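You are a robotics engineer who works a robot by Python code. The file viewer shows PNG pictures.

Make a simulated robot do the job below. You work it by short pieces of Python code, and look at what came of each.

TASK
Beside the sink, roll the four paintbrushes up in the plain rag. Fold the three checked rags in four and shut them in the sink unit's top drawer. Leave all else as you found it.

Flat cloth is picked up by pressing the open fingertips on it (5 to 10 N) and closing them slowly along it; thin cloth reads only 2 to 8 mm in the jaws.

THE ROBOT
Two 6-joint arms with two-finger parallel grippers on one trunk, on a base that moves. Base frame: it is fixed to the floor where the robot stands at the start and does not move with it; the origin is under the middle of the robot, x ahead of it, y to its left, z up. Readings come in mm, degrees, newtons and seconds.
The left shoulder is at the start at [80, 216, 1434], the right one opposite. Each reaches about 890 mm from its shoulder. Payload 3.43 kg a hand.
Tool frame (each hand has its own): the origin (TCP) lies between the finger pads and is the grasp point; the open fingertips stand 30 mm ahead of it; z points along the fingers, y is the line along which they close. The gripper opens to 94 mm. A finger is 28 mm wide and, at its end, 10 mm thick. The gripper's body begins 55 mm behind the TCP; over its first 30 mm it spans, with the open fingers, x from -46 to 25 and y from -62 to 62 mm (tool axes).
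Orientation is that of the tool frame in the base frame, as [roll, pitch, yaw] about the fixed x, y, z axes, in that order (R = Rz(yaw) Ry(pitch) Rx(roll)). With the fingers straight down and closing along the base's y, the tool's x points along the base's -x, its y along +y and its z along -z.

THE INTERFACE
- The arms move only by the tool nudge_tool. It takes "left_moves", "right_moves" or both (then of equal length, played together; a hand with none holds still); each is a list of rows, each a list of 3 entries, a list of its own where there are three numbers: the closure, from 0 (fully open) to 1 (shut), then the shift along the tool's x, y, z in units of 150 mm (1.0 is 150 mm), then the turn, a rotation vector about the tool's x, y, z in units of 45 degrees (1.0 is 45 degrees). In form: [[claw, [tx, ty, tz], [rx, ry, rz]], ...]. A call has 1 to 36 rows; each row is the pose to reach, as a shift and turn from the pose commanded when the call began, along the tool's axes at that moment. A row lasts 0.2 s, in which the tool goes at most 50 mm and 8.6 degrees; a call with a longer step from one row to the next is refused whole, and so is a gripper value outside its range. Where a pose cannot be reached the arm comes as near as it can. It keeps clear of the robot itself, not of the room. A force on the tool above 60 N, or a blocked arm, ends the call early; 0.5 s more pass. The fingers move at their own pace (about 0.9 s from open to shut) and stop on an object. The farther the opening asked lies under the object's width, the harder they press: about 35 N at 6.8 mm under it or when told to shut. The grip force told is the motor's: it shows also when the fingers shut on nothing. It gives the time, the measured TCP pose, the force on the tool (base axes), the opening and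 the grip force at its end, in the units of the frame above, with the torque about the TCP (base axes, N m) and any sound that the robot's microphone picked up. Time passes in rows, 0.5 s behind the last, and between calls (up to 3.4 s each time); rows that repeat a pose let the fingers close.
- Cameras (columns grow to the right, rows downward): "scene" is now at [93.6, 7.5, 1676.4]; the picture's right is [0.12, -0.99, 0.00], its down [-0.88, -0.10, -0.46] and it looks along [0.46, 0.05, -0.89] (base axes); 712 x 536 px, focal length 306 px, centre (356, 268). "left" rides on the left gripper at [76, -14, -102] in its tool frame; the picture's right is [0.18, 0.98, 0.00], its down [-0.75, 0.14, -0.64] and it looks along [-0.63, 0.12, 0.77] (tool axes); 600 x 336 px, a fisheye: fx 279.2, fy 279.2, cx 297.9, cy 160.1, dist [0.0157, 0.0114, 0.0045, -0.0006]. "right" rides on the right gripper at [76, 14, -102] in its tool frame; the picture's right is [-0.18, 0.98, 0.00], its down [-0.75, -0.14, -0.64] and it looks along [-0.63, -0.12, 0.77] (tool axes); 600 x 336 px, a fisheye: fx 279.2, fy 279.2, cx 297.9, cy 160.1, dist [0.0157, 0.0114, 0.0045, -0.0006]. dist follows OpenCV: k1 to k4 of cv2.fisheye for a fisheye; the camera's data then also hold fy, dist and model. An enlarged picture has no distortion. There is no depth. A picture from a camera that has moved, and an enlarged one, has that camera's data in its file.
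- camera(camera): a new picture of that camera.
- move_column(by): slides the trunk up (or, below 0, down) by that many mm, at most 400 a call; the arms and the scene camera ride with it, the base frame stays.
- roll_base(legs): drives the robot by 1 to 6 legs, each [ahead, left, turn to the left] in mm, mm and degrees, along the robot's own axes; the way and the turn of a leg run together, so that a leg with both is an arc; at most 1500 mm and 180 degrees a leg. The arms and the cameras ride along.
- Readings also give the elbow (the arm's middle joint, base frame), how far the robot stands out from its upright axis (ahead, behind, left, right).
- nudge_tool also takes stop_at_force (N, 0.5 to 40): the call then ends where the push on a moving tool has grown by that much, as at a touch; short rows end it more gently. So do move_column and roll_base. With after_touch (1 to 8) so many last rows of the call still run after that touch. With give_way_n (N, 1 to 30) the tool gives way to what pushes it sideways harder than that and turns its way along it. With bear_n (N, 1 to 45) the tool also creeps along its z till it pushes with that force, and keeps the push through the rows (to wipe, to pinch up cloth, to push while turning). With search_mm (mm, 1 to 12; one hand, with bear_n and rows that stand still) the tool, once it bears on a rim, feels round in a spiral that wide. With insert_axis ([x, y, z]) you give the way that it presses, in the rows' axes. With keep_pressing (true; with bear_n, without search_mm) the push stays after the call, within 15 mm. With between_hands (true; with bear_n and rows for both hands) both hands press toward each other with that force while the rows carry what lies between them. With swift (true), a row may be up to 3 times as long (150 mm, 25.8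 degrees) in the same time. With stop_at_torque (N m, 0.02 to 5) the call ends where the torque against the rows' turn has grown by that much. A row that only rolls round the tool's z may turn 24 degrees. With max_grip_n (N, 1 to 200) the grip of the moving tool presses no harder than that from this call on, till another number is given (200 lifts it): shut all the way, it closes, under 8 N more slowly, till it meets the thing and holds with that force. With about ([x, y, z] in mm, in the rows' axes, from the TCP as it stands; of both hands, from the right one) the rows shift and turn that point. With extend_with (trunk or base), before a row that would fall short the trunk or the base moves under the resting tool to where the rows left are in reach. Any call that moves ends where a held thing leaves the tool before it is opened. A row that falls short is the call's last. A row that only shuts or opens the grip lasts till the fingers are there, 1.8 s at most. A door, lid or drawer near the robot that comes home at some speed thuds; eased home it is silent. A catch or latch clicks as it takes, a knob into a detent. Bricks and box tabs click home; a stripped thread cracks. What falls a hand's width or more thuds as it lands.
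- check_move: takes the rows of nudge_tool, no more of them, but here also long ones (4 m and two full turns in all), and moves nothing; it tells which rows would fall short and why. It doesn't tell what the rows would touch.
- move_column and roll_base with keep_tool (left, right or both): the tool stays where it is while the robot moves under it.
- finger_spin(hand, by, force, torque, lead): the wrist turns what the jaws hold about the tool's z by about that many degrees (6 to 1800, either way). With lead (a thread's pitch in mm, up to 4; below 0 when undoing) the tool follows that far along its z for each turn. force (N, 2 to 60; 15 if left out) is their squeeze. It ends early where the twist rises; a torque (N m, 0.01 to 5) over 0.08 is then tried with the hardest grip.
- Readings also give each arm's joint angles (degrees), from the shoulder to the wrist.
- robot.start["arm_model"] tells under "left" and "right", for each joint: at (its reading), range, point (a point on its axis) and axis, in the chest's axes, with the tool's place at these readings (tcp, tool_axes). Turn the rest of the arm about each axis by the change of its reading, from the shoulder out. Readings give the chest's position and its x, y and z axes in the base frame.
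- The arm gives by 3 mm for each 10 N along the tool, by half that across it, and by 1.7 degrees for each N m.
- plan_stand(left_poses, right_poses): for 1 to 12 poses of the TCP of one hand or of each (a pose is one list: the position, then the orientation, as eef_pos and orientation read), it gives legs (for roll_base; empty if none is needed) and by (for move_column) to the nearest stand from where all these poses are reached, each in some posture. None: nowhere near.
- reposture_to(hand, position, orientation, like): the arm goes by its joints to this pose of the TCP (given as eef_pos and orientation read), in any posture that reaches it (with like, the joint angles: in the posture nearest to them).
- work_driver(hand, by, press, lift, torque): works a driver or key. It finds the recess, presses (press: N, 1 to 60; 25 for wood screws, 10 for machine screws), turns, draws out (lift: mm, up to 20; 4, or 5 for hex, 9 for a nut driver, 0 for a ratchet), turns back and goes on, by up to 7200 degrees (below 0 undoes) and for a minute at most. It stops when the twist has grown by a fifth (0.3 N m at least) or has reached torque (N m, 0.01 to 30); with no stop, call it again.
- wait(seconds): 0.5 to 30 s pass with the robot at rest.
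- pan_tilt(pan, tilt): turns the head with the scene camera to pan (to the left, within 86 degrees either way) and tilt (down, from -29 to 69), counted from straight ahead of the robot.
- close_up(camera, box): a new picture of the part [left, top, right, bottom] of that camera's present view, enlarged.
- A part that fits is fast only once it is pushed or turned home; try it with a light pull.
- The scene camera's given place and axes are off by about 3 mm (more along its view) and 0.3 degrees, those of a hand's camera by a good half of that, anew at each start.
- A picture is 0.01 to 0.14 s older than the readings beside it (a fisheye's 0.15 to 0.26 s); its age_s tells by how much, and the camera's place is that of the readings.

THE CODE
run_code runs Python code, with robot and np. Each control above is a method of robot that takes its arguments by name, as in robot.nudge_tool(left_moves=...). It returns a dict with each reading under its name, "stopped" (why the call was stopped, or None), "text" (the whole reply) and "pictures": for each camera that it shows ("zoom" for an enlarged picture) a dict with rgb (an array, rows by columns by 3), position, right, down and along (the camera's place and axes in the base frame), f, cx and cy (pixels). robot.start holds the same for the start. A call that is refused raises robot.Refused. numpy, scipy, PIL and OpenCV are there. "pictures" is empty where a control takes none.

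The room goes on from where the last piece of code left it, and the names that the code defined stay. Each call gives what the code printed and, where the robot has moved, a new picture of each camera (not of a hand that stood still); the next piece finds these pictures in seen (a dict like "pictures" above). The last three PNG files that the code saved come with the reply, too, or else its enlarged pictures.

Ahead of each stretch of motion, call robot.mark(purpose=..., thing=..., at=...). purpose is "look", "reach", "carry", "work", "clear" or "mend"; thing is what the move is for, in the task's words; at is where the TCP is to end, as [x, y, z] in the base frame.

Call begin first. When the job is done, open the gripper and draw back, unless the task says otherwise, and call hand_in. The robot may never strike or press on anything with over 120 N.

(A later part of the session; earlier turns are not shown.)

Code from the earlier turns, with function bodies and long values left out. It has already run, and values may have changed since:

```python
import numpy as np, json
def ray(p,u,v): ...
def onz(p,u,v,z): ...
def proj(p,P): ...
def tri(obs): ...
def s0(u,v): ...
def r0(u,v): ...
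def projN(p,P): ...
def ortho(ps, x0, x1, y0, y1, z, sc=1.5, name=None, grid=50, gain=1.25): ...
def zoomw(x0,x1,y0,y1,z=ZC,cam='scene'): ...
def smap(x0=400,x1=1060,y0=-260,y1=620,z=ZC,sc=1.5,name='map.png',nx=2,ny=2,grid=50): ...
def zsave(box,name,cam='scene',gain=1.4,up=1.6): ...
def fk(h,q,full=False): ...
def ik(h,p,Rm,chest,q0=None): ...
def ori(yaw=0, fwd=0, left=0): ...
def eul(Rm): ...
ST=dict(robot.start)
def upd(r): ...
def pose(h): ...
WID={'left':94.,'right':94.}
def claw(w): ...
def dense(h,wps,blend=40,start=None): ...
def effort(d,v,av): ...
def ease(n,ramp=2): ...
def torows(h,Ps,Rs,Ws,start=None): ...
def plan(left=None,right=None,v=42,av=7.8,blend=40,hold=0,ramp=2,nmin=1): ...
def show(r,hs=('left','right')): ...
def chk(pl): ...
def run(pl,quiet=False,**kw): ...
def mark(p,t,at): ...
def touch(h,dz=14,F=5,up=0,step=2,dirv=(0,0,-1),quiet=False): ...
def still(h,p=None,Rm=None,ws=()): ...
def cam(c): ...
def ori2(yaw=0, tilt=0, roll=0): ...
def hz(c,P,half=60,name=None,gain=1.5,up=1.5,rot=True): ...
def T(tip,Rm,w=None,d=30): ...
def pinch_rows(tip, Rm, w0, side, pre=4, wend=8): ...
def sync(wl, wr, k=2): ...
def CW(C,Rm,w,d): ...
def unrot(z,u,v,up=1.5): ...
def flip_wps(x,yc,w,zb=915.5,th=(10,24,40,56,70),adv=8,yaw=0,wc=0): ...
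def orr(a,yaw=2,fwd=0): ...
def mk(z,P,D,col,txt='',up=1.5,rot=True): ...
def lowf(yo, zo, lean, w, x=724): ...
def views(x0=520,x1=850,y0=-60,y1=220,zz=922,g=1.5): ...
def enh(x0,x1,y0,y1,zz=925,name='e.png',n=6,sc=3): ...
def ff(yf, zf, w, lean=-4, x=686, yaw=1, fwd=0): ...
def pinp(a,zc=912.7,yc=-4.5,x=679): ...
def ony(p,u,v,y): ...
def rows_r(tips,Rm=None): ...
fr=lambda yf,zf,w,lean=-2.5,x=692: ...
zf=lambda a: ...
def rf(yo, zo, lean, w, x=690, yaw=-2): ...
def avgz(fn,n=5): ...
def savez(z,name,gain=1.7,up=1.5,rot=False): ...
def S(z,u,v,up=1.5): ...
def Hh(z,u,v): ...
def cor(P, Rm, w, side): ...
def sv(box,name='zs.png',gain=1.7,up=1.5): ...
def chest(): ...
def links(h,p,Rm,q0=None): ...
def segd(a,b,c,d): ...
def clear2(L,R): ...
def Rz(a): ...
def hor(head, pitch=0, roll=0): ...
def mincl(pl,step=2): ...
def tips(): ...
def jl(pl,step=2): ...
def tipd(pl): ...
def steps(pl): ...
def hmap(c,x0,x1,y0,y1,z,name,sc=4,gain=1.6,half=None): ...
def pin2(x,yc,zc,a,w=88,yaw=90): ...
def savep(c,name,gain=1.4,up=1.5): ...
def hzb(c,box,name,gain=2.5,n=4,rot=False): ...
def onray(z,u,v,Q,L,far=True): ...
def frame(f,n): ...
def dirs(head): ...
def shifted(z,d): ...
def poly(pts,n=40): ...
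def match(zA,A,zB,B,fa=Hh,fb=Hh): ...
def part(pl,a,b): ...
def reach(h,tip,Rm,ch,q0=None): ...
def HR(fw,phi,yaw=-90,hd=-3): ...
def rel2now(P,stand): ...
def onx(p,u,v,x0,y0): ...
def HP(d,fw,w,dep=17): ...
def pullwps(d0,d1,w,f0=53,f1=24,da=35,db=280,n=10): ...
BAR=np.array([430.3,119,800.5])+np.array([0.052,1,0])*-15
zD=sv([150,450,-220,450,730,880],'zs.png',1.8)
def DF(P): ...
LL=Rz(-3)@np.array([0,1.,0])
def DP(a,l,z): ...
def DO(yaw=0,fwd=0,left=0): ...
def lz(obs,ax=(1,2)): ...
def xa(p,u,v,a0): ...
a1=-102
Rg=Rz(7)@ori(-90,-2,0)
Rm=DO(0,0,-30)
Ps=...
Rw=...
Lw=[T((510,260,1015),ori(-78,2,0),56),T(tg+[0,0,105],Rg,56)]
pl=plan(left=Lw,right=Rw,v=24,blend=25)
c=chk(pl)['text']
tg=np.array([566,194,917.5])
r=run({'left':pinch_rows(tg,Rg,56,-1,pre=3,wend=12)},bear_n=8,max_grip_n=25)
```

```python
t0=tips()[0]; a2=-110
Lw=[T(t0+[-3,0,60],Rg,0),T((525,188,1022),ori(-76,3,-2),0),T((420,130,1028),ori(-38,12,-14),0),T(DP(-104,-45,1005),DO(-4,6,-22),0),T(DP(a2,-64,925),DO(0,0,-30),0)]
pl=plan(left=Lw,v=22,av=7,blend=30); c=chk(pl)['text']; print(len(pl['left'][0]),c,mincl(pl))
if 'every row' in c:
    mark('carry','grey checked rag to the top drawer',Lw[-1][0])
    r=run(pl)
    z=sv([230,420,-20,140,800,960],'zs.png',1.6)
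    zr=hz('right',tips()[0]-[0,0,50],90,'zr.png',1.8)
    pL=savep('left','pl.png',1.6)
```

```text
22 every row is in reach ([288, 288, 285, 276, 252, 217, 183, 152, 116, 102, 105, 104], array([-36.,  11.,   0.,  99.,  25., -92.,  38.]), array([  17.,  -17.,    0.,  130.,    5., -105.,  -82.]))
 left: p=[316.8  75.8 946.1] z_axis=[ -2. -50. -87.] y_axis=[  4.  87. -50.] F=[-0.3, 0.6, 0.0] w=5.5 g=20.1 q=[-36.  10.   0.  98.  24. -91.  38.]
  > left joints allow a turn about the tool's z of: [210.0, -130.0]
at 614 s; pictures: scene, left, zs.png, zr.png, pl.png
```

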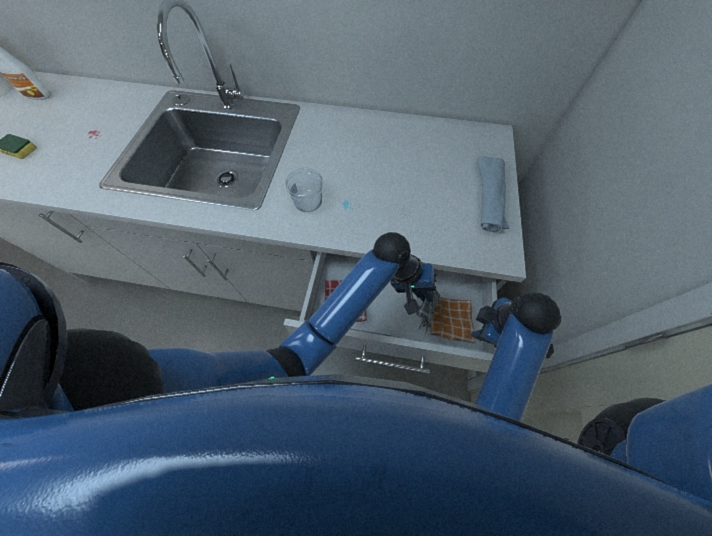

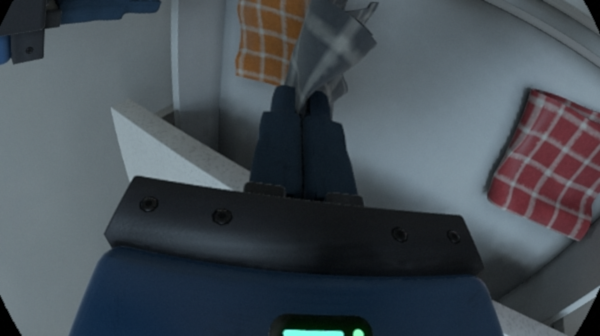

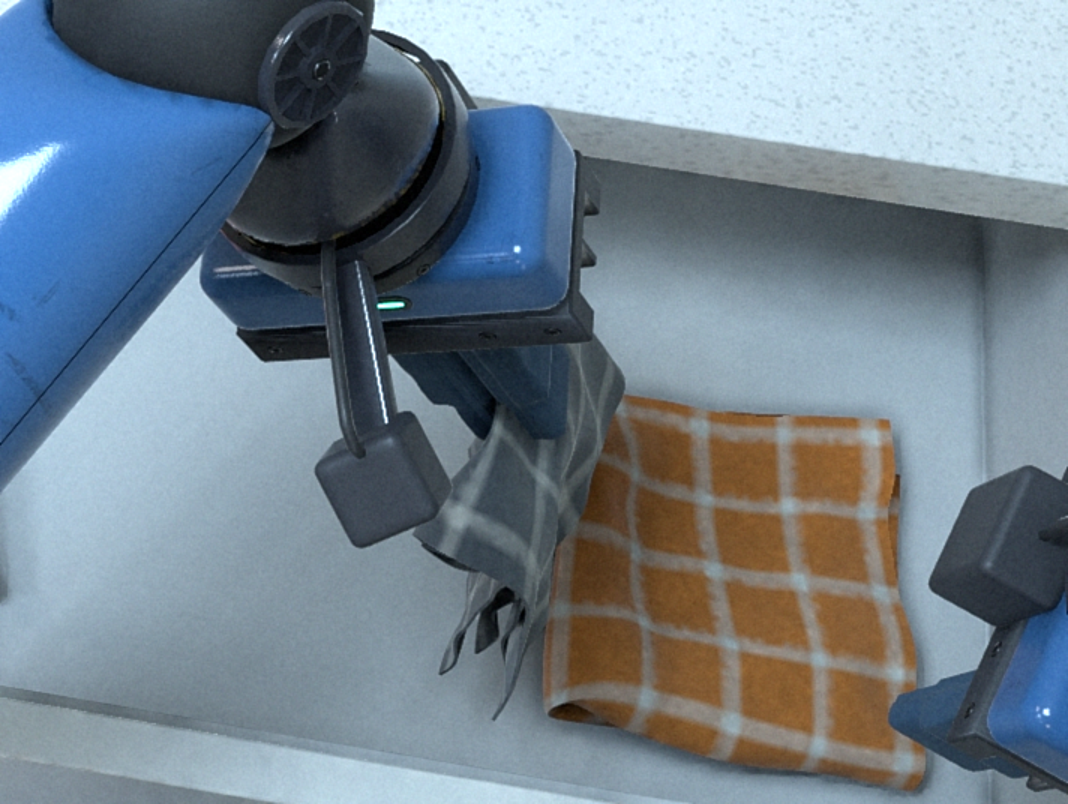

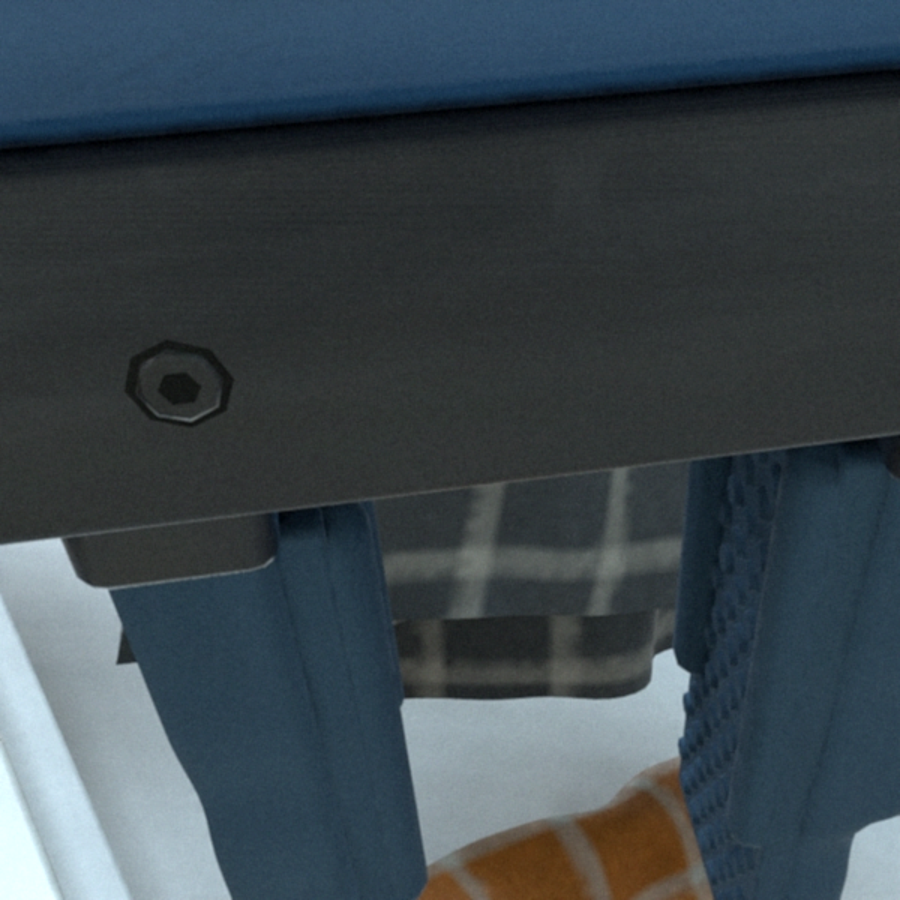

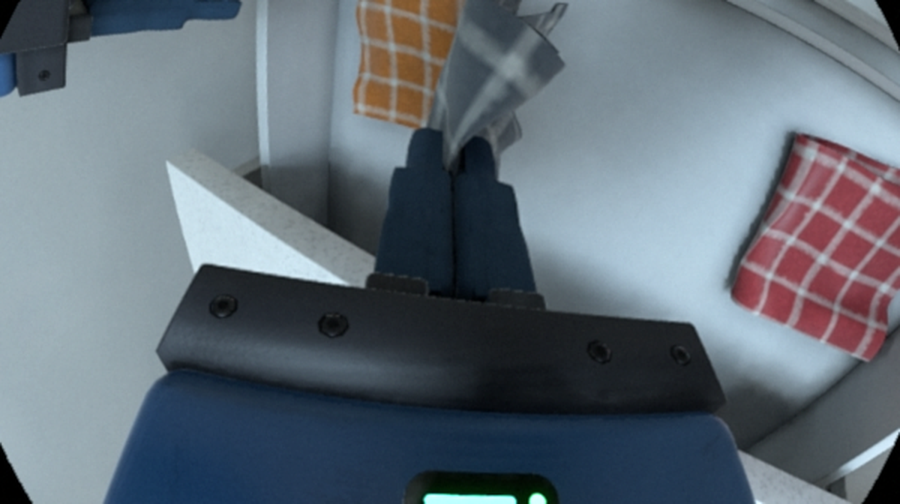

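```python
print('tip',DF(tips()[0]))
P,e=tri([S(z,443,672),S(pL,566,5)]); print('D corner',DF(P),e)
for nm,(u,v) in {'D':(443,672),'C':(478,652),'A':(494,718),'spine near':(415,537)}.items():
    print(nm,[DF(onz(z,u/1.5,v/1.5,zz)) for zz in(810,825,840,900)])
def xl(p,u,v,l0):
    o,d=ray(p,u,v); t=(l0-DF(o)[1])/(d@LL); return DF(o+t*d)
for nm,(u,v) in {'low hem':(520,697),'low hem far':(640,693),'top hem':(520,617),'near corner':(118,662)}.items():
    print(nm,[xl(zr,*unrot(zr,u,v),l0) for l0 in(-80,-65,-50)])
print('orange spine',[DF(onz(z,u/1.5,v/1.5,780)) for u,v in[(545,700),(548,600)]])
```

```text
tip [-111.   -64.   920.1]
D corner [-172.2  -58.8  834.8] [1.8, 1.8]
D [array([-165.,  -61.,  810.]), array([-169.7,  -58.6,  825. ]), array([-174.5,  -56.2,  840. ]), array([-193.7,  -46.7,  900. ])]
C [array([-156.3,  -71.8,  810. ]), array([-161.2,  -69.3,  825. ]), array([-166.2,  -66.7,  840. ]), array([-186. ,  -56.4,  900. ])]
A [array([-177.5,  -78.5,  810. ]), array([-182. ,  -75.8,  825. ]), array([-186.6,  -73.1,  840. ]), array([-204.9,  -62.3,  900. ])]
spine near [array([-120.2,  -48.3,  810. ]), array([-125.8,  -46.1,  825. ]), array([-131.4,  -44. ,  840. ]), array([-153.7,  -35.4,  900. ])]
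low hem [array([-99.9, -80. , 808.9]), array([-89.7, -65. , 791.6]), array([-79.6, -50. , 774.3])]
low hem far [array([-61.3, -80. , 794.8]), array([-48.1, -65. , 776.4]), array([-34.9, -50. , 757.9])]
top hem [array([-102.5,  -80. ,  836. ]), array([-92.5, -65. , 820.8]), array([-82.5, -50. , 805.6])]
near corner [array([-193.2,  -80. ,  856.1]), array([-190.3,  -65. ,  842.4]), array([-187.4,  -50. ,  828.8])]
orange spine [array([-159.2, -100.4,  780. ]), array([-124. ,  -99.5,  780. ])]
at 614 s; pictures: none, as the robot has not moved
```

```python
Lw=[T(DP(a2,-71,896),DO(0,0,-38),0),T(DP(a2,-70,874),DO(0,0,-40),0),T(DP(a2,-26,848),DO(0,0,-38),0),T(DP(a2,8,812),DO(0,0,-35),0),T(DP(a2,30,787),DO(0,0,-30),0)]
pl=plan(left=Lw,v=12,blend=15); c=chk(pl)['text']; print(len(pl['left'][0]),c,mincl(pl))
if 'every row' in c:
    mark('carry','grey checked rag: lay it in the top drawer',Lw[-1][0])
    r=run(pl)
    z=sv([230,420,10,230,767,800],'zs.png',1.6)
    zl=hz('left',DP(a2,-10,775),160,'zl.png',1.7)
    zr=hz('right',DP(a2,-30,775),90,'zr.png',1.8)
```

```text
17 every row is in reach ([101, 98, 103, 123, 144, 165, 186, 207, 215, 215], array([-24.,   3.,   0.,  83.,  29., -77.,  16.]), array([  17.,  -17.,    0.,  130.,    5., -105.,  -82.]))
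 left: p=[322.6 169.7 812.7] z_axis=[ -3. -50. -87.] y_axis=[  4.  86. -50.] F=[-0.2, 0.0, -0.6] w=5.5 g=19.0 q=[-24.   3.   0.  83.  29. -77.  16.]
  > left joints allow a turn about the tool's z of: [180.0, -150.0]
at 617 s; pictures: scene, left, zs.png, zl.png, zr.png
```

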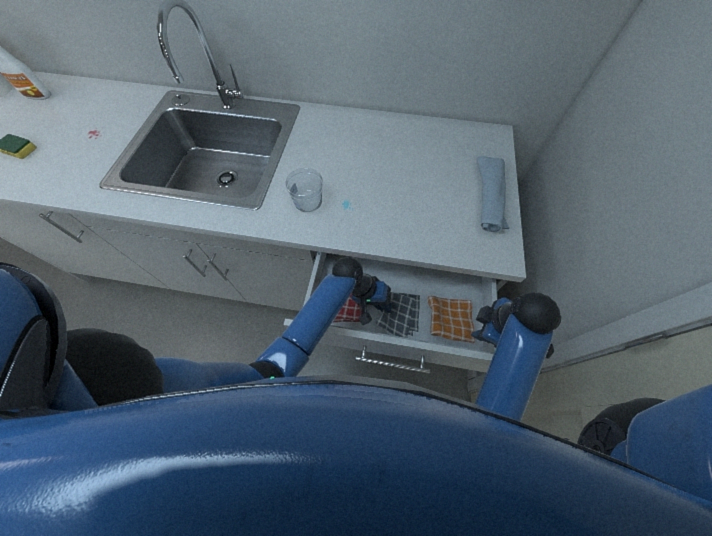

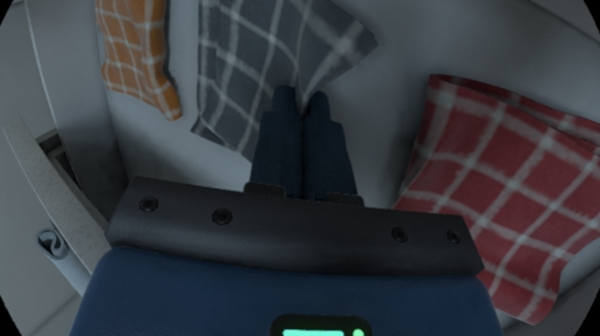

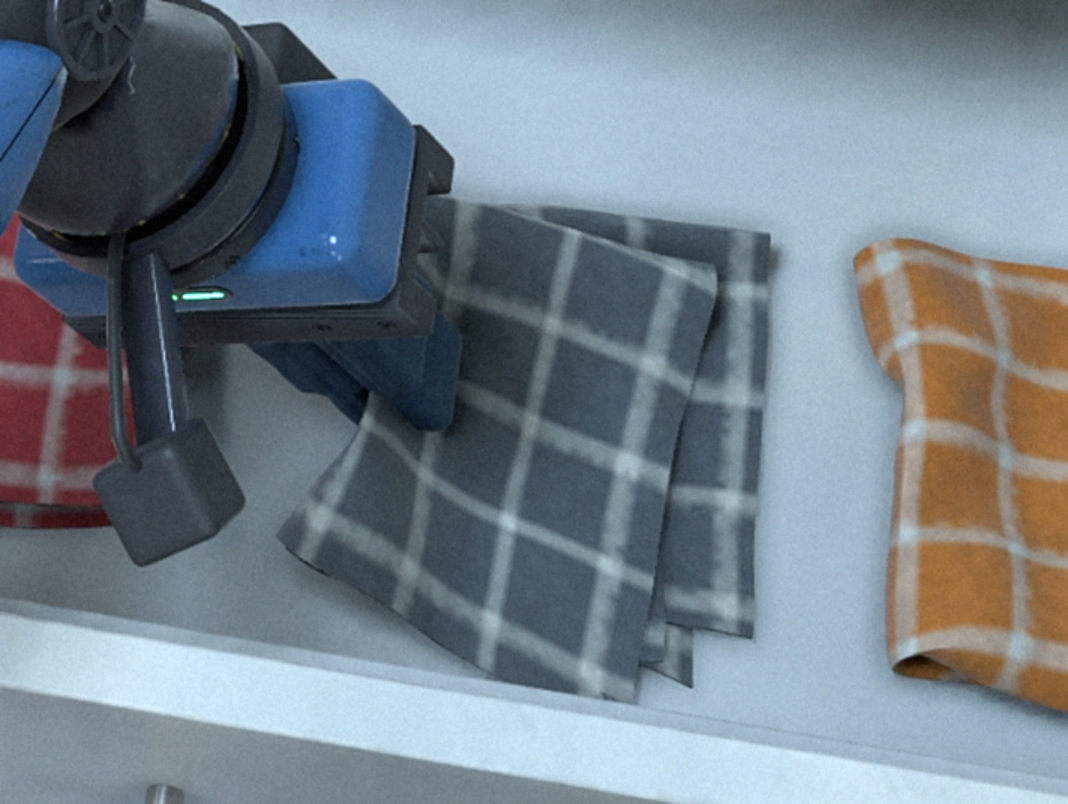

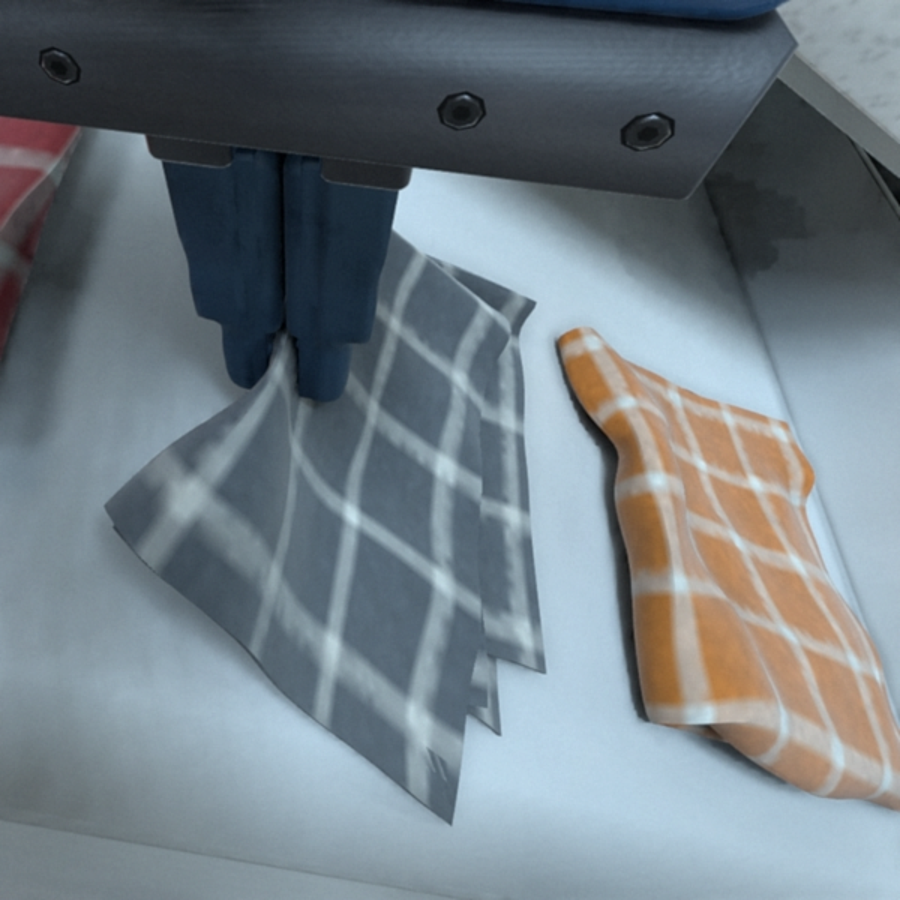

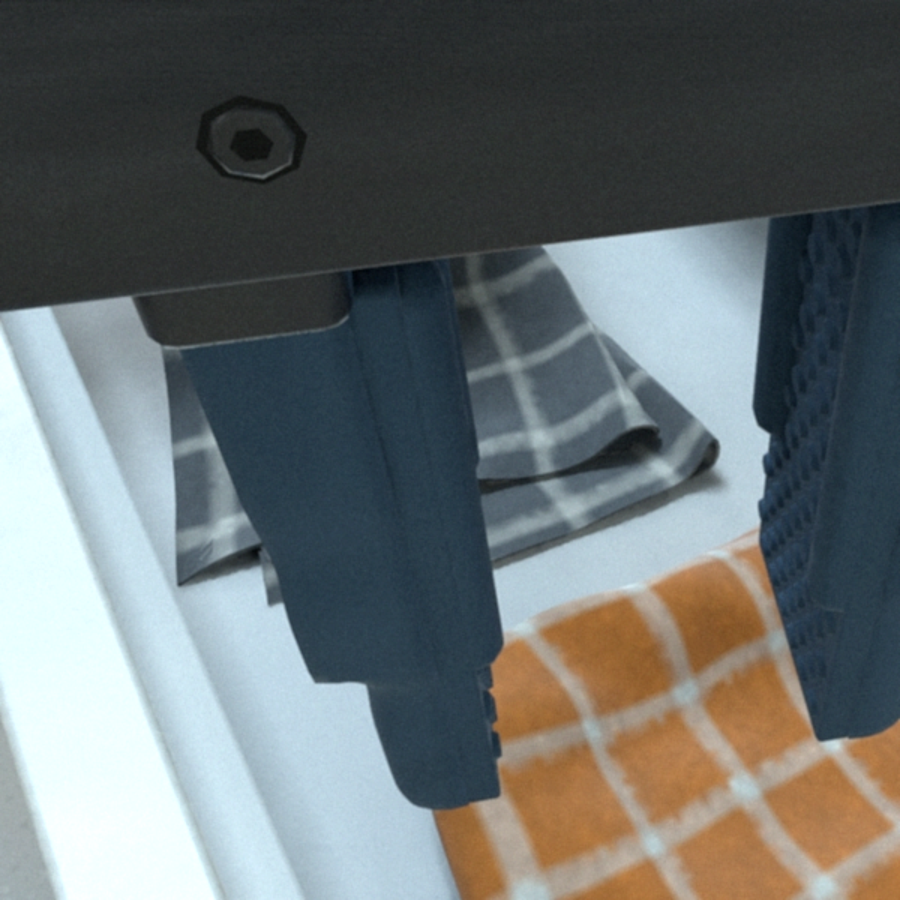

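```python
Rm=DO(0,0,-30)
Ps=[T(DP(a2,31,785),Rm)[0],T(DP(a2,35,785),Rm)[0],T(DP(a2,41,786),Rm)[0],T(DP(a2,45,788),Rm)[0],T(DP(a2,47,790),Rm)[0]]
Lw=[T(DP(a2,47,790)-50*Rm[:,2],Rm,30),T(DP(a2,130,895),DO(0,3,-20),40),T(DP(-125,290,950),DO(0,10,-6),60)]
mark('clear','grey checked rag: let go in the drawer',Lw[-1][0])
r=run({'left':(Ps,[Rm]*5,[0,13,23,30,30])},quiet=True)
pl=plan(left=Lw,v=26,blend=25); c=chk(pl)['text']; print(len(pl['left'][0]),c,mincl(pl))
if 'every row' in c:
    r=run(pl)
    z=sv([230,420,20,230,767,800],'zs.png',1.6)
    zA=sv([220,440,-140,400,767,800],'zA.png',1.6)
    ortho([z],220,430,10,240,775,sc=4,name='o1.png',grid=20,gain=1.6)
```

```text
13 every row is in reach ([234, 247, 265, 297, 307, 307, 307, 307], array([   4.,   -5.,    0.,  127.,    8., -113.,   -3.]), array([  17.,  -17.,    0.,  130.,    5., -105.,  -82.]))
 left: p=[315.8 418.8 979.4] z_axis=[ 17. -11. -98.] y_axis=[  6.  99. -10.] F=[1.3, -0.8, 0.1] w=59.6 g=0.1 q=[   4.   -5.    0.  127.    8. -113.   -3.]
  > left joints allow a turn about the tool's z of: [170.0, -170.0]
at 622 s; pictures: scene, left, zs.png, zA.png, o1.png
```

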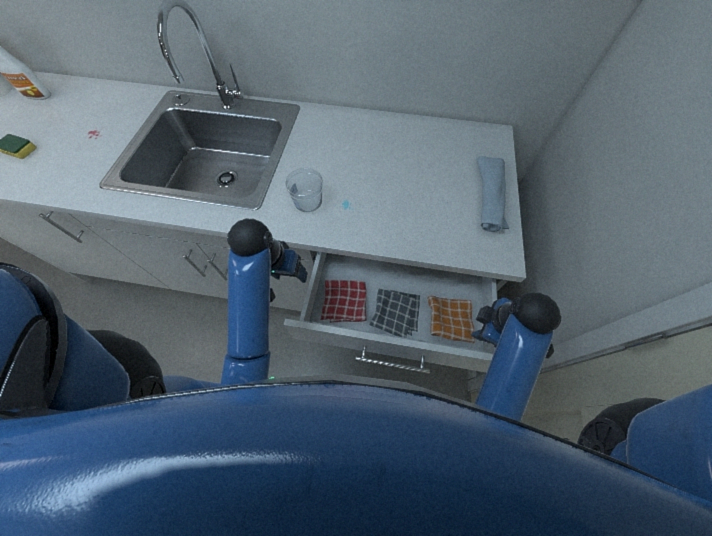

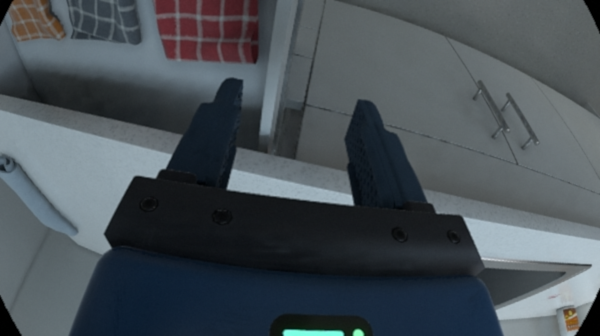

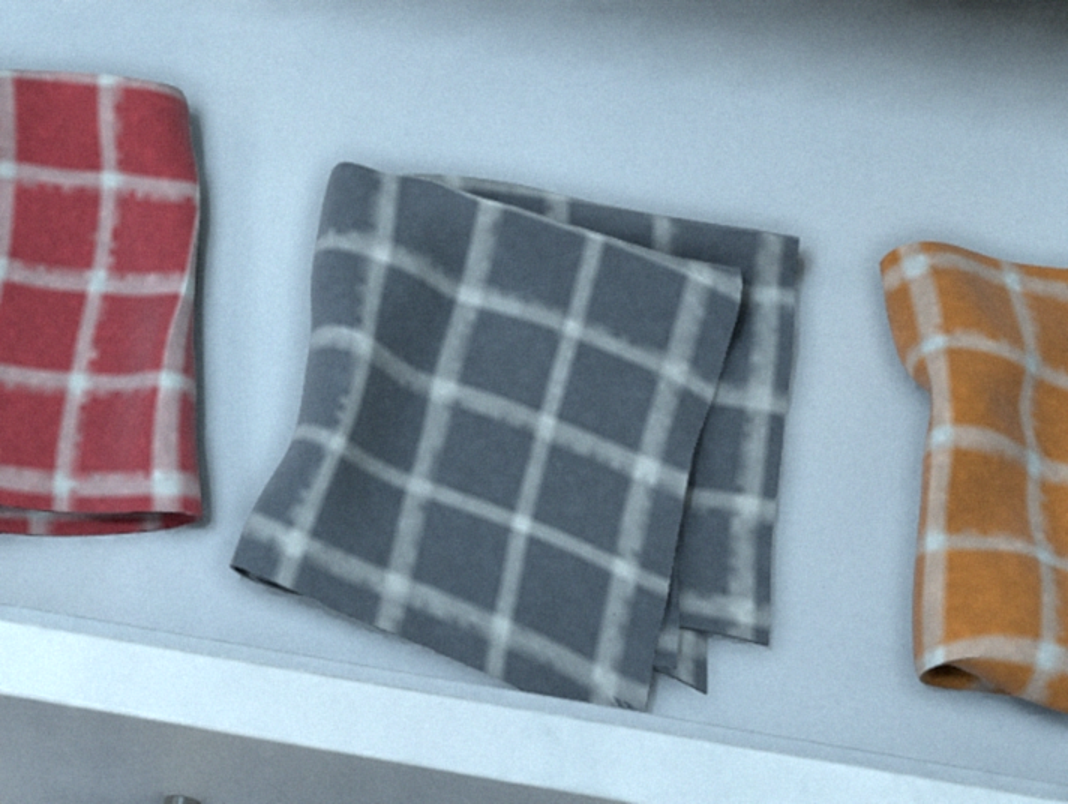

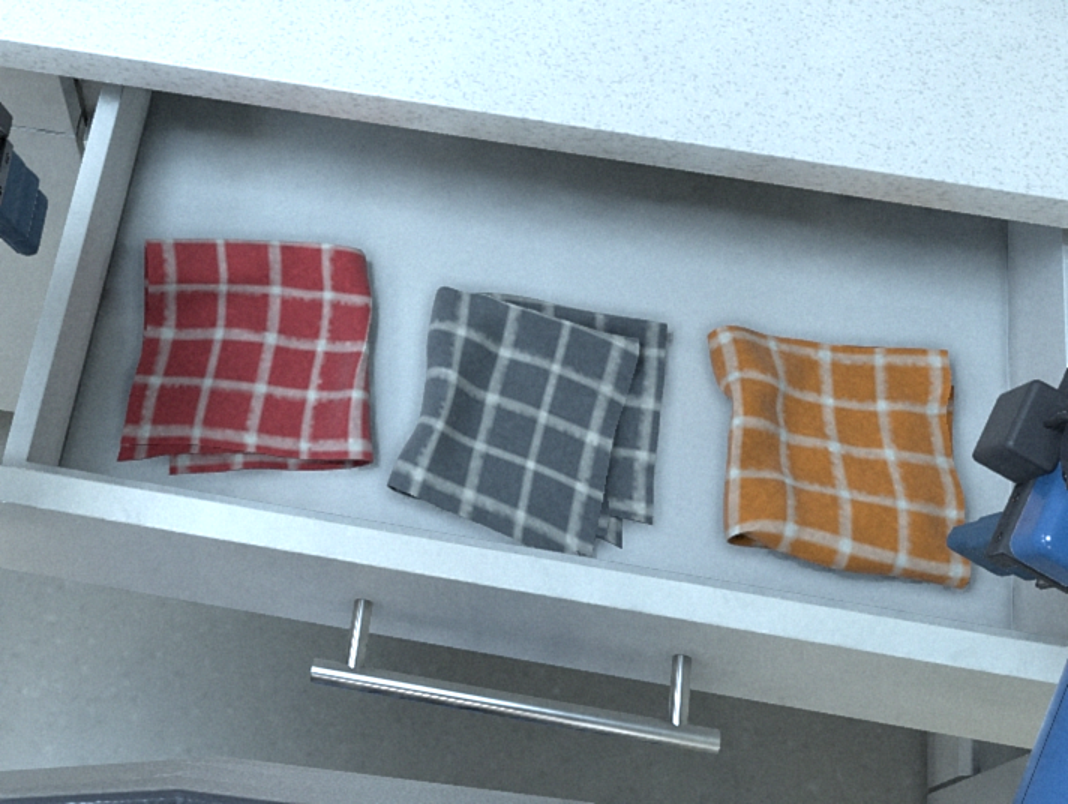

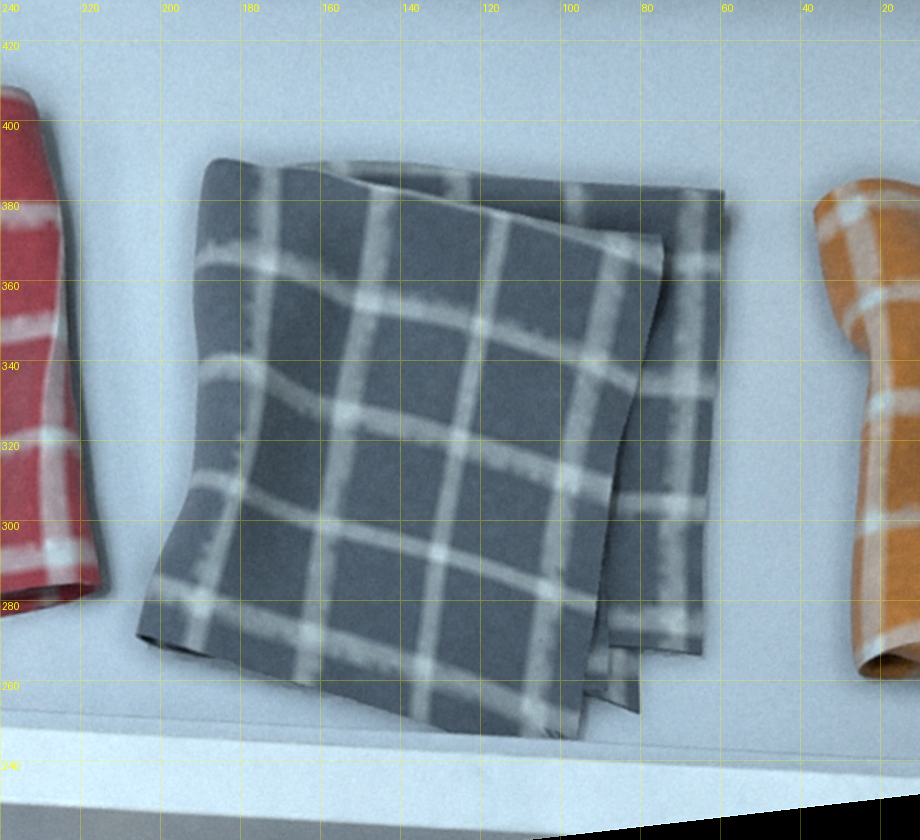

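```python
print('bar ends now',DF(onz(zA,312/1.5,671/1.5,800.5)),DF(onz(zA,719/1.5,741/1.5,800.5)))
for nm,pp in {'red':[(146,240),(365,250),(373,464),(170,474),(117,461)],'grey':[(440,288),(667,324),(653,524),(622,548),(592,558),(388,487)],'orange':[(710,330),(948,351),(970,585),(728,541)]}.items():
    Q=np.array([onz(zA,u/1.5,v/1.5,777)[:2] for u,v in pp]); A=.5*abs(np.dot(Q[:,0],np.roll(Q[:,1],1))-np.dot(Q[:,1],np.roll(Q[:,0],1))); print(nm,round(A/254**2,3))
BAR0=BAR.copy()
for dy,f1 in[(0,22),(-15,22),(-15,18),(-30,20)]:
    BAR=BAR0+np.array([0.052,1,0])*dy
    h=HP(275,f1,36); tp_=h[0]+30*h[1][:,2]
    Rw=[T((205,10,915),DO(82,12,0),36),T(tp_+[0,-12,85],HR(f1-3,0,90),38),T(tp_+[0,0,35],HR(f1,0,90),38),h]
    t=chk(plan(right=Rw+pullwps(275,0,36,f1=f1,db=275)[1:],v=26,blend=10))['text']; print(dy,f1,t[:160])
BAR=BAR0.copy()
```

```text
bar ends now [-270.7  100.6  800.5] [-270.2  -99.2  800.5]
red 0.27
grey 0.27
orange 0.247
0 22 every row is in reach
-15 22 every row is in reach
-15 18 every row is in reach
-30 20 every row is in reach
at 622 s; pictures: scene
```

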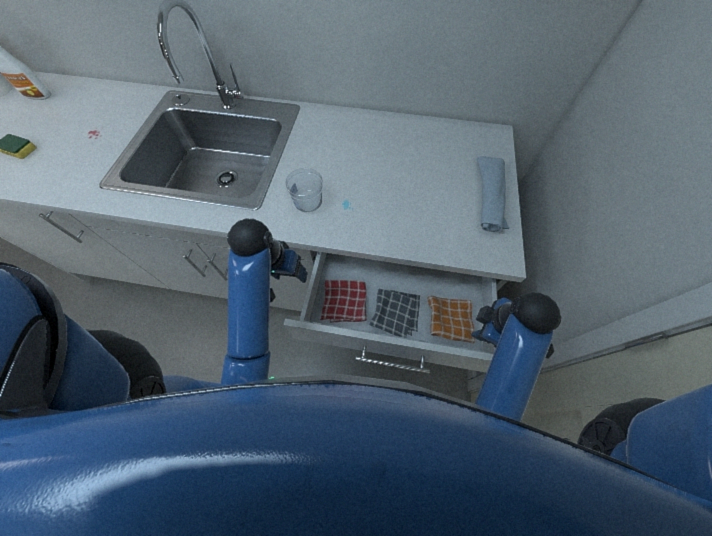

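```python
print('bar ends while held',DF(onz(zD,339/1.5,575/1.5,800.5)),DF(onz(zD,628/1.5,622/1.5,800.5)))
d0=273
h=HP(d0,22,34); tp_=h[0]+30*h[1][:,2]
Rw=[T((200,15,918),DO(82,12,0),36),T(tp_+[-4,-16,102],HR(18,0,90),36),T(tp_+[-6,0,40],HR(22,0,90),36),h]
pl=plan(right=Rw,v=22,blend=15); c=chk(pl)['text']; print(len(pl['right'][0]),c)
if 'every row' in c:
    mark('reach','top drawer handle',h[0])
    Ps,Rs,Ws=pl['right']; r=run({'right':(Ps+[Ps[-1]]*2,Rs+[Rs[-1]]*2,Ws+[0,0])},max_grip_n=14)
    if abs(r['right_grip_width']-11.5)<3 and not r['stopped']:
        pl=plan(right=pullwps(d0,18,0,f1=22,db=d0)[1:],v=15,blend=2,ramp=3); c=chk(pl)['text']; print(len(pl['right'][0]),c)
        if 'every row' in c:
            mark('work','push the top drawer shut',HP(0,53,0)[0])
            r=run(pl)
            print(r['stopped'])
```

```text
bar ends while held [-276.3  100.2  800.5] [-273.8  -99.3  800.5]
16 every row is in reach
 right: p=[152.7 118.  813.3] z_axis=[ 37.  -2. -93.] y_axis=[-93.   5. -37.] F=[2.1, -2.1, 3.7] w=11.8 g=14.0 q=[-56. -31.   0. 114. -20. -73. -27.]
  > right joints allow a turn about the tool's z of: [200.0, -140.0]
19 every row is in reach
 right: p=[398.4 104.9 809.3] z_axis=[ 80.  -4. -60.] y_axis=[-60.   3. -80.] F=[-5.4, -3.8, 5.2] w=11.8 g=14.6 q=[-26.  -9.   0.  86. -43. -35. -34.]
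  > right joints allow a turn about the tool's z of: [200.0, -140.0]
None
at 632 s; pictures: scene, right
```

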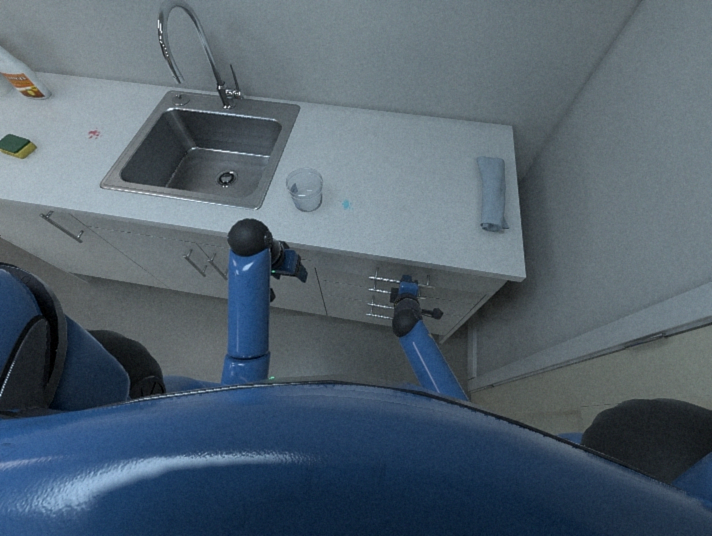

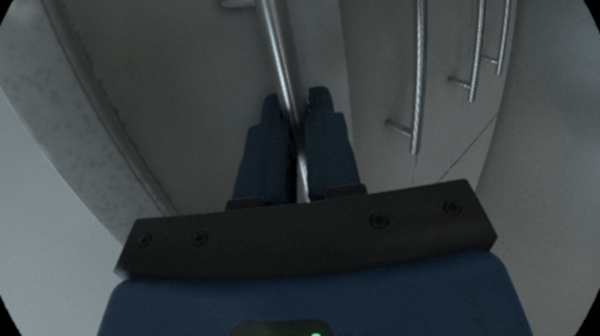

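```python
ds=np.arange(15,-11,-2.)
r=run({'right':([HP(d,53,0)[0] for d in ds],[HR(53,0,90)]*len(ds),[0.]*len(ds))},stop_at_force=12,max_grip_n=25)
print(r['stopped']); print([l for l in r['text'].split('\n') if 'stop' in l or 'sound' in l or 'heard' in l])
zs5=sv([400,470,0,240,720,900],'zs.png',1.8)
```

```text
right: p=[419.3 103.8 809.2] z_axis=[ 80.  -4. -59.] y_axis=[-59.   3. -81.] F=[10.1, -5.5, -0.9] w=11.8 g=21.7 q=[-25.  -7.   0.  83. -43. -33. -35.]
 STOPPED: stopped in row 5 (right hand): the force on the tool changed by as much as was asked; the commanded pose now lies on the row's line, as far along as the tool got
  > right joints allow a turn about the tool's z of: [200.0, -130.0]
  > stopped in row 5 (right hand): the force on the tool changed by as much as was asked; the commanded pose now lies on the row's line, as far along as the tool got
stopped in row 5 (right hand): the force on the tool changed by as much as was asked; the commanded pose now lies on the row's line, as far along as the tool got
["stopped in row 5 (right hand): the force on the tool changed by as much as was asked; the commanded pose now lies on the row's line, as far along as the tool got"]
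at 633 s; pictures: scene, right, zs.png
```

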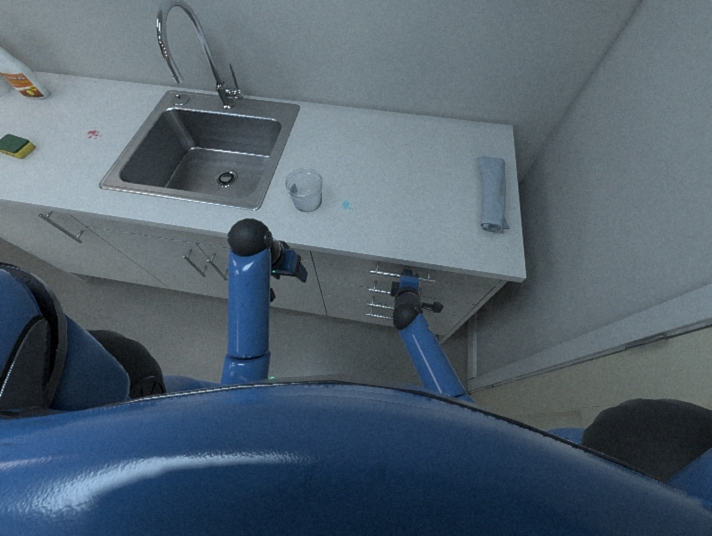

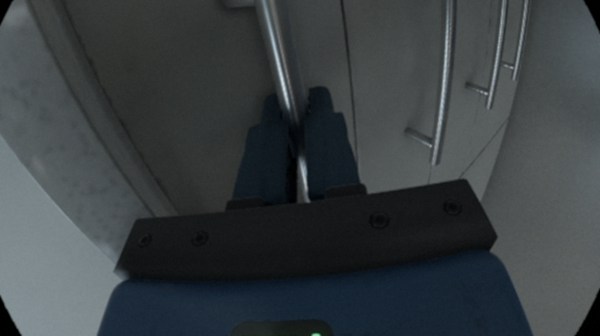

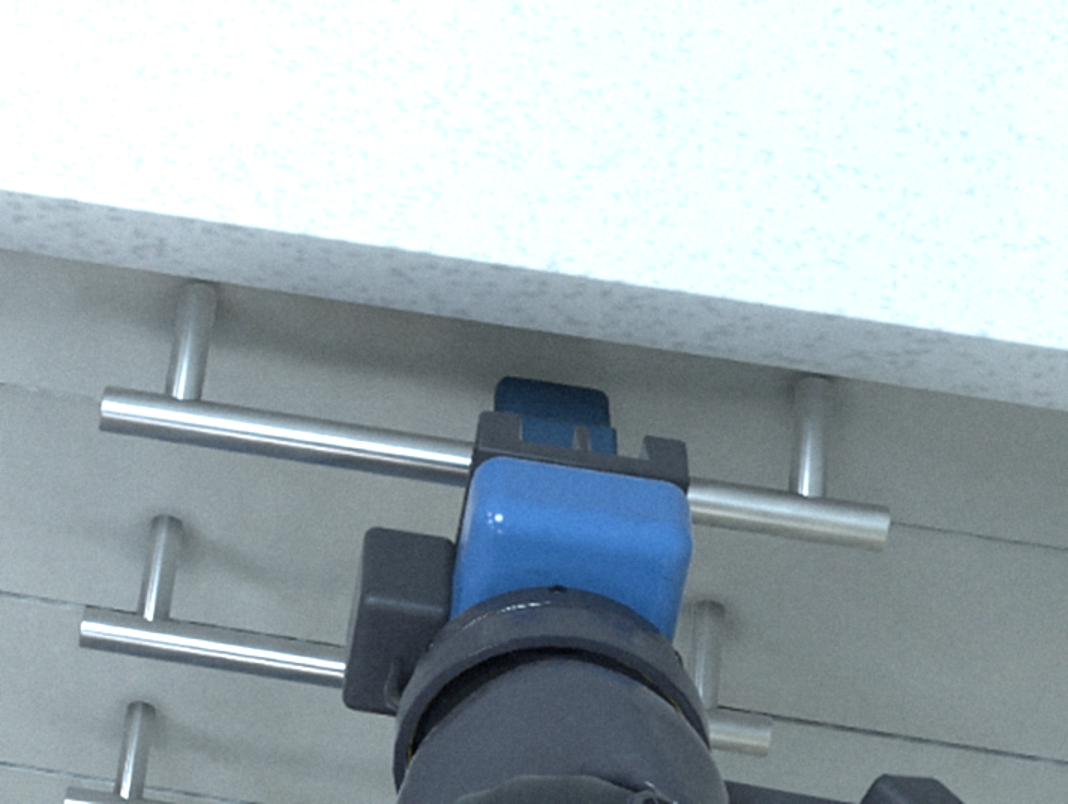

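```python
RH=HR(53,0,90); p=HP(0,53,0)[0]
Rw=[T(BAR-45*RH[:,2],RH,34),T((345,40,880),HR(42,0,90),60),T((330,-40,950),HR(30,0,90),90)]
mark('clear','top drawer handle',Rw[-1][0])
r=run({'right':([p,p,p],[RH]*3,[18,30,30])},quiet=True)
pl=plan(right=Rw,v=24,blend=20); c=chk(pl)['text']; print(len(pl['right'][0]),c)
if 'every row' in c:
    r=run(pl)
    zs6=sv([400,470,0,240,720,900],'zs.png',1.8)
    zB=sv([540,850,-200,-50,910,945],'zB.png',1.3)
    zC=sv([420,900,-210,560,910,990],'zC.png',1.3)
```

```text
13 every row is in reach
 right: p=[313.8 -40.2 976. ] z_axis=[ 50.  -3. -87.] y_axis=[-87.   5. -50.] F=[-0.5, -0.5, -1.1] w=90.6 g=0.0 q=[  6. -18.   0. 133.   2. -85. -93.]
  > right joints allow a turn about the tool's z of: [260.0, -80.0]
at 638 s; pictures: scene, right, zs.png, zB.png, zC.png
```

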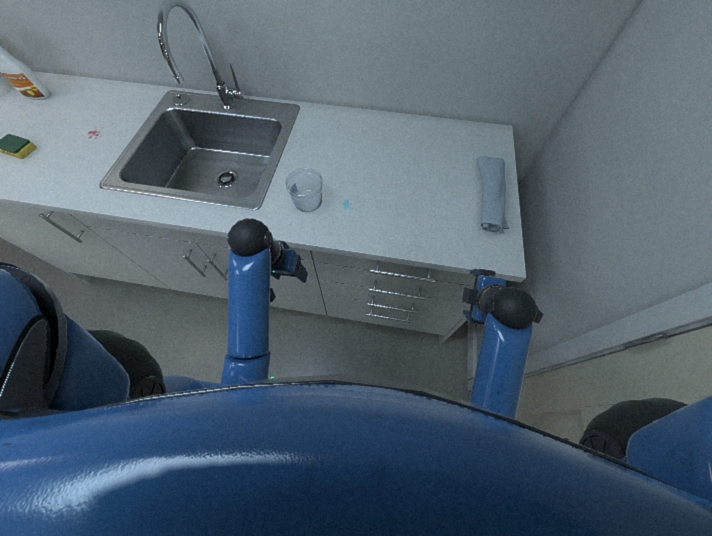

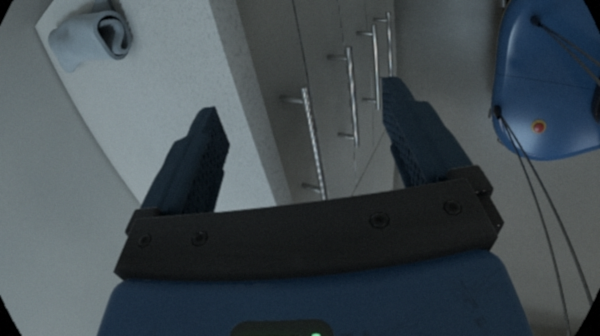

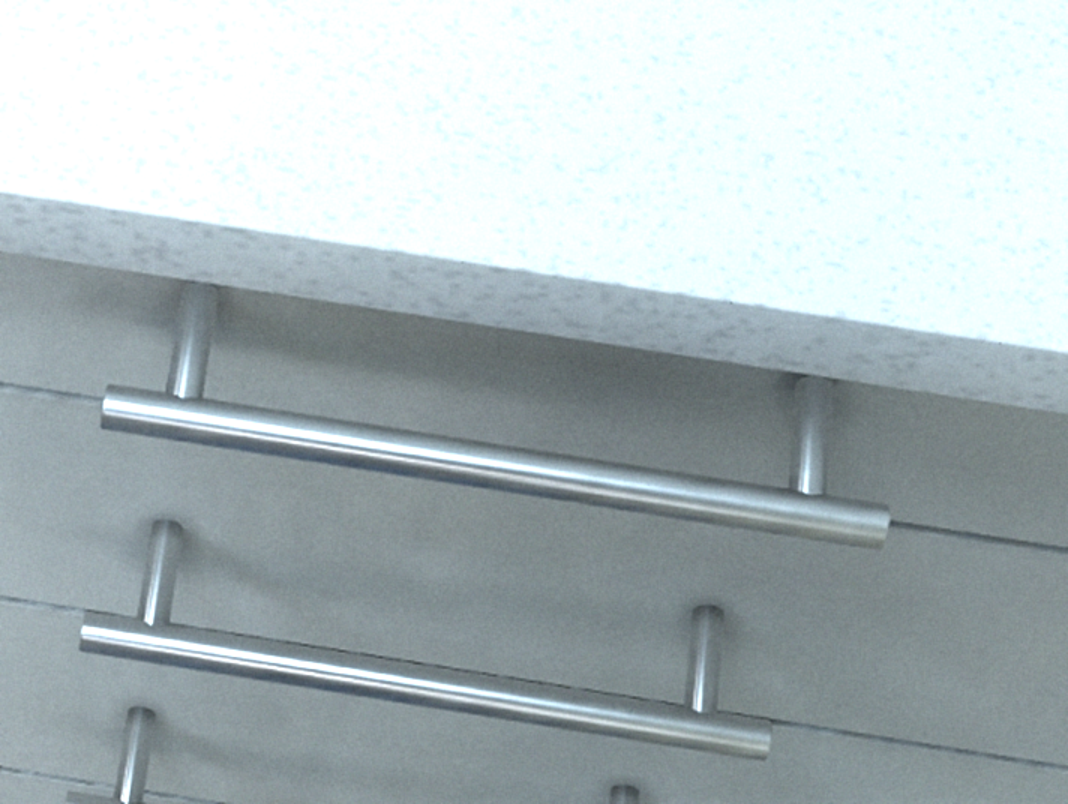

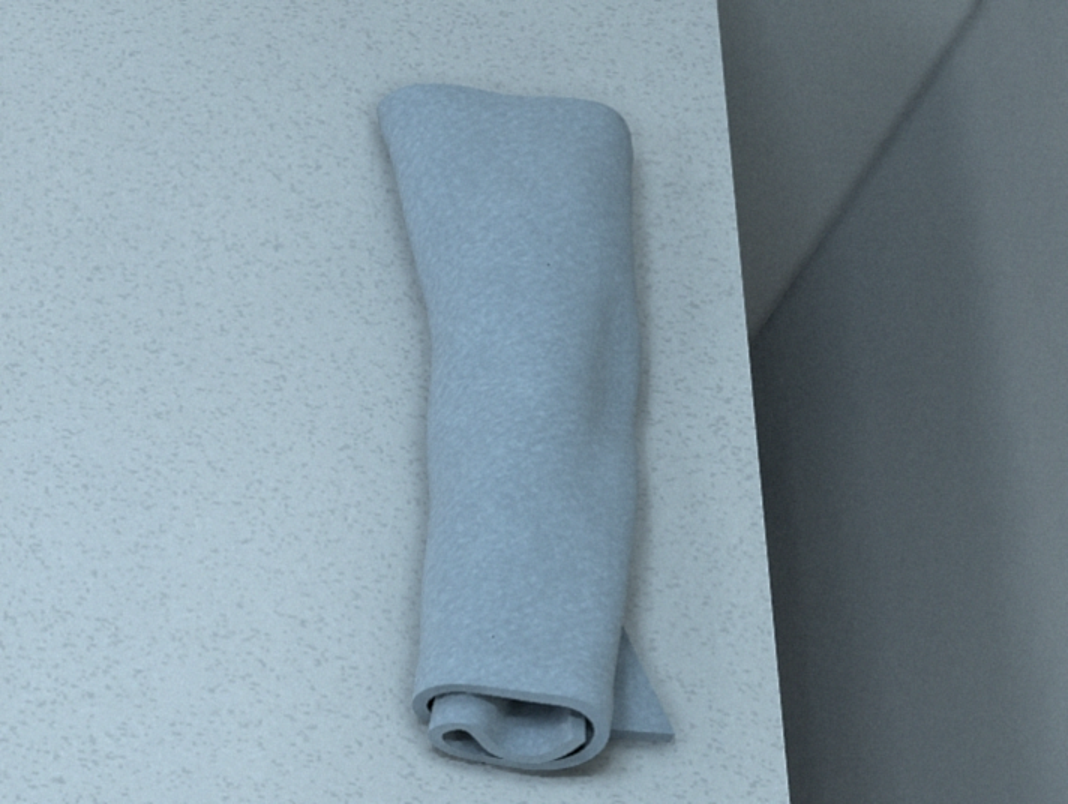

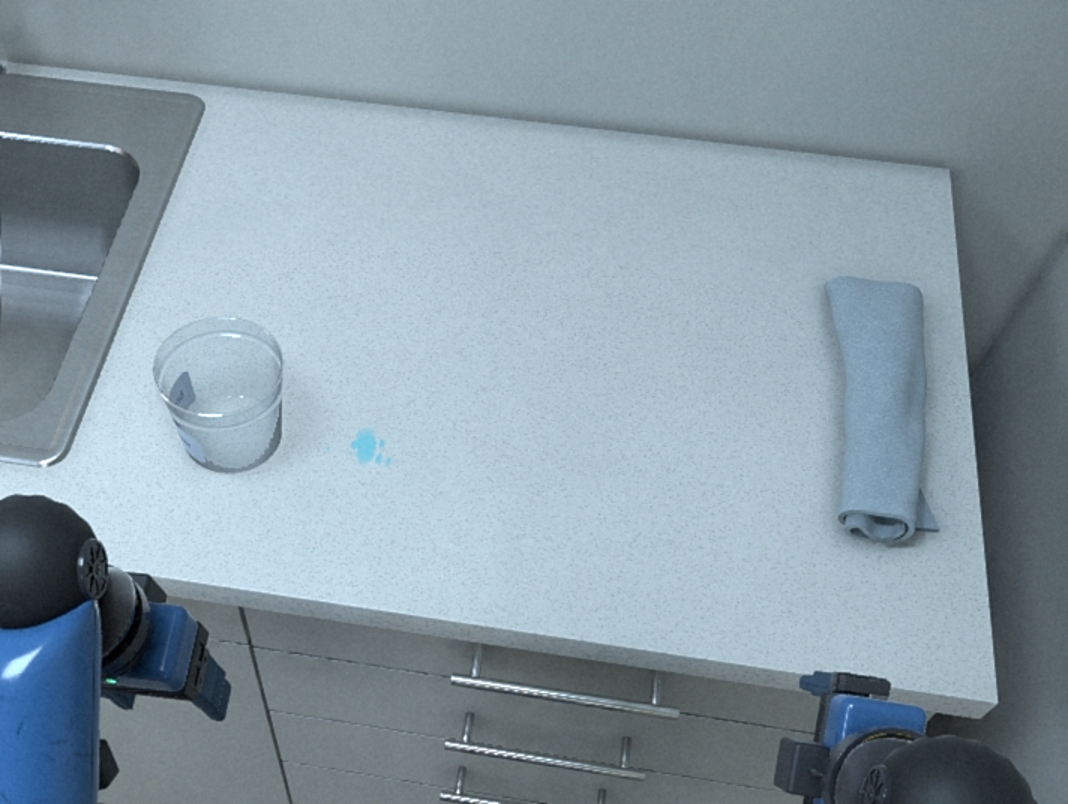

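```python
print('top bar',DF(onz(zs6,102/1.5,407/1.5,800.5)),DF(onz(zs6,887/1.5,527/1.5,800.5)))
print('2nd bar',DF(onz(zs6,81/1.5,631/1.5,653)),DF(onz(zs6,771/1.5,740/1.5,653)))
print('jar foot',onz(zC,229/1.5,425/1.5,910))
print('roll',[np.round(onz(zB,u/1.5,v/1.5,925)) for u,v in[(380,105),(630,125),(415,710),(610,730)]])
print(tips(),WID)
```

```text
top bar [ -0.4 100.3 800.5] [  -0.7 -100.2  800.5]
2nd bar [  1.1 100.5 653. ] [   0.7 -100.6  653. ]
jar foot [606.7 436.5 910. ]
roll [array([824., -90., 925.]), array([ 825., -179.,  925.]), array([554., -84., 925.]), array([ 554., -145.,  925.])]
[array([320.9, 415.2, 950. ]), array([328.7, -41. , 950. ])] {'left': 60.0, 'right': 90.0}
at 638 s; pictures: none, as the robot has not moved
```

Request:
hand_in()

```text
Handed in.
```

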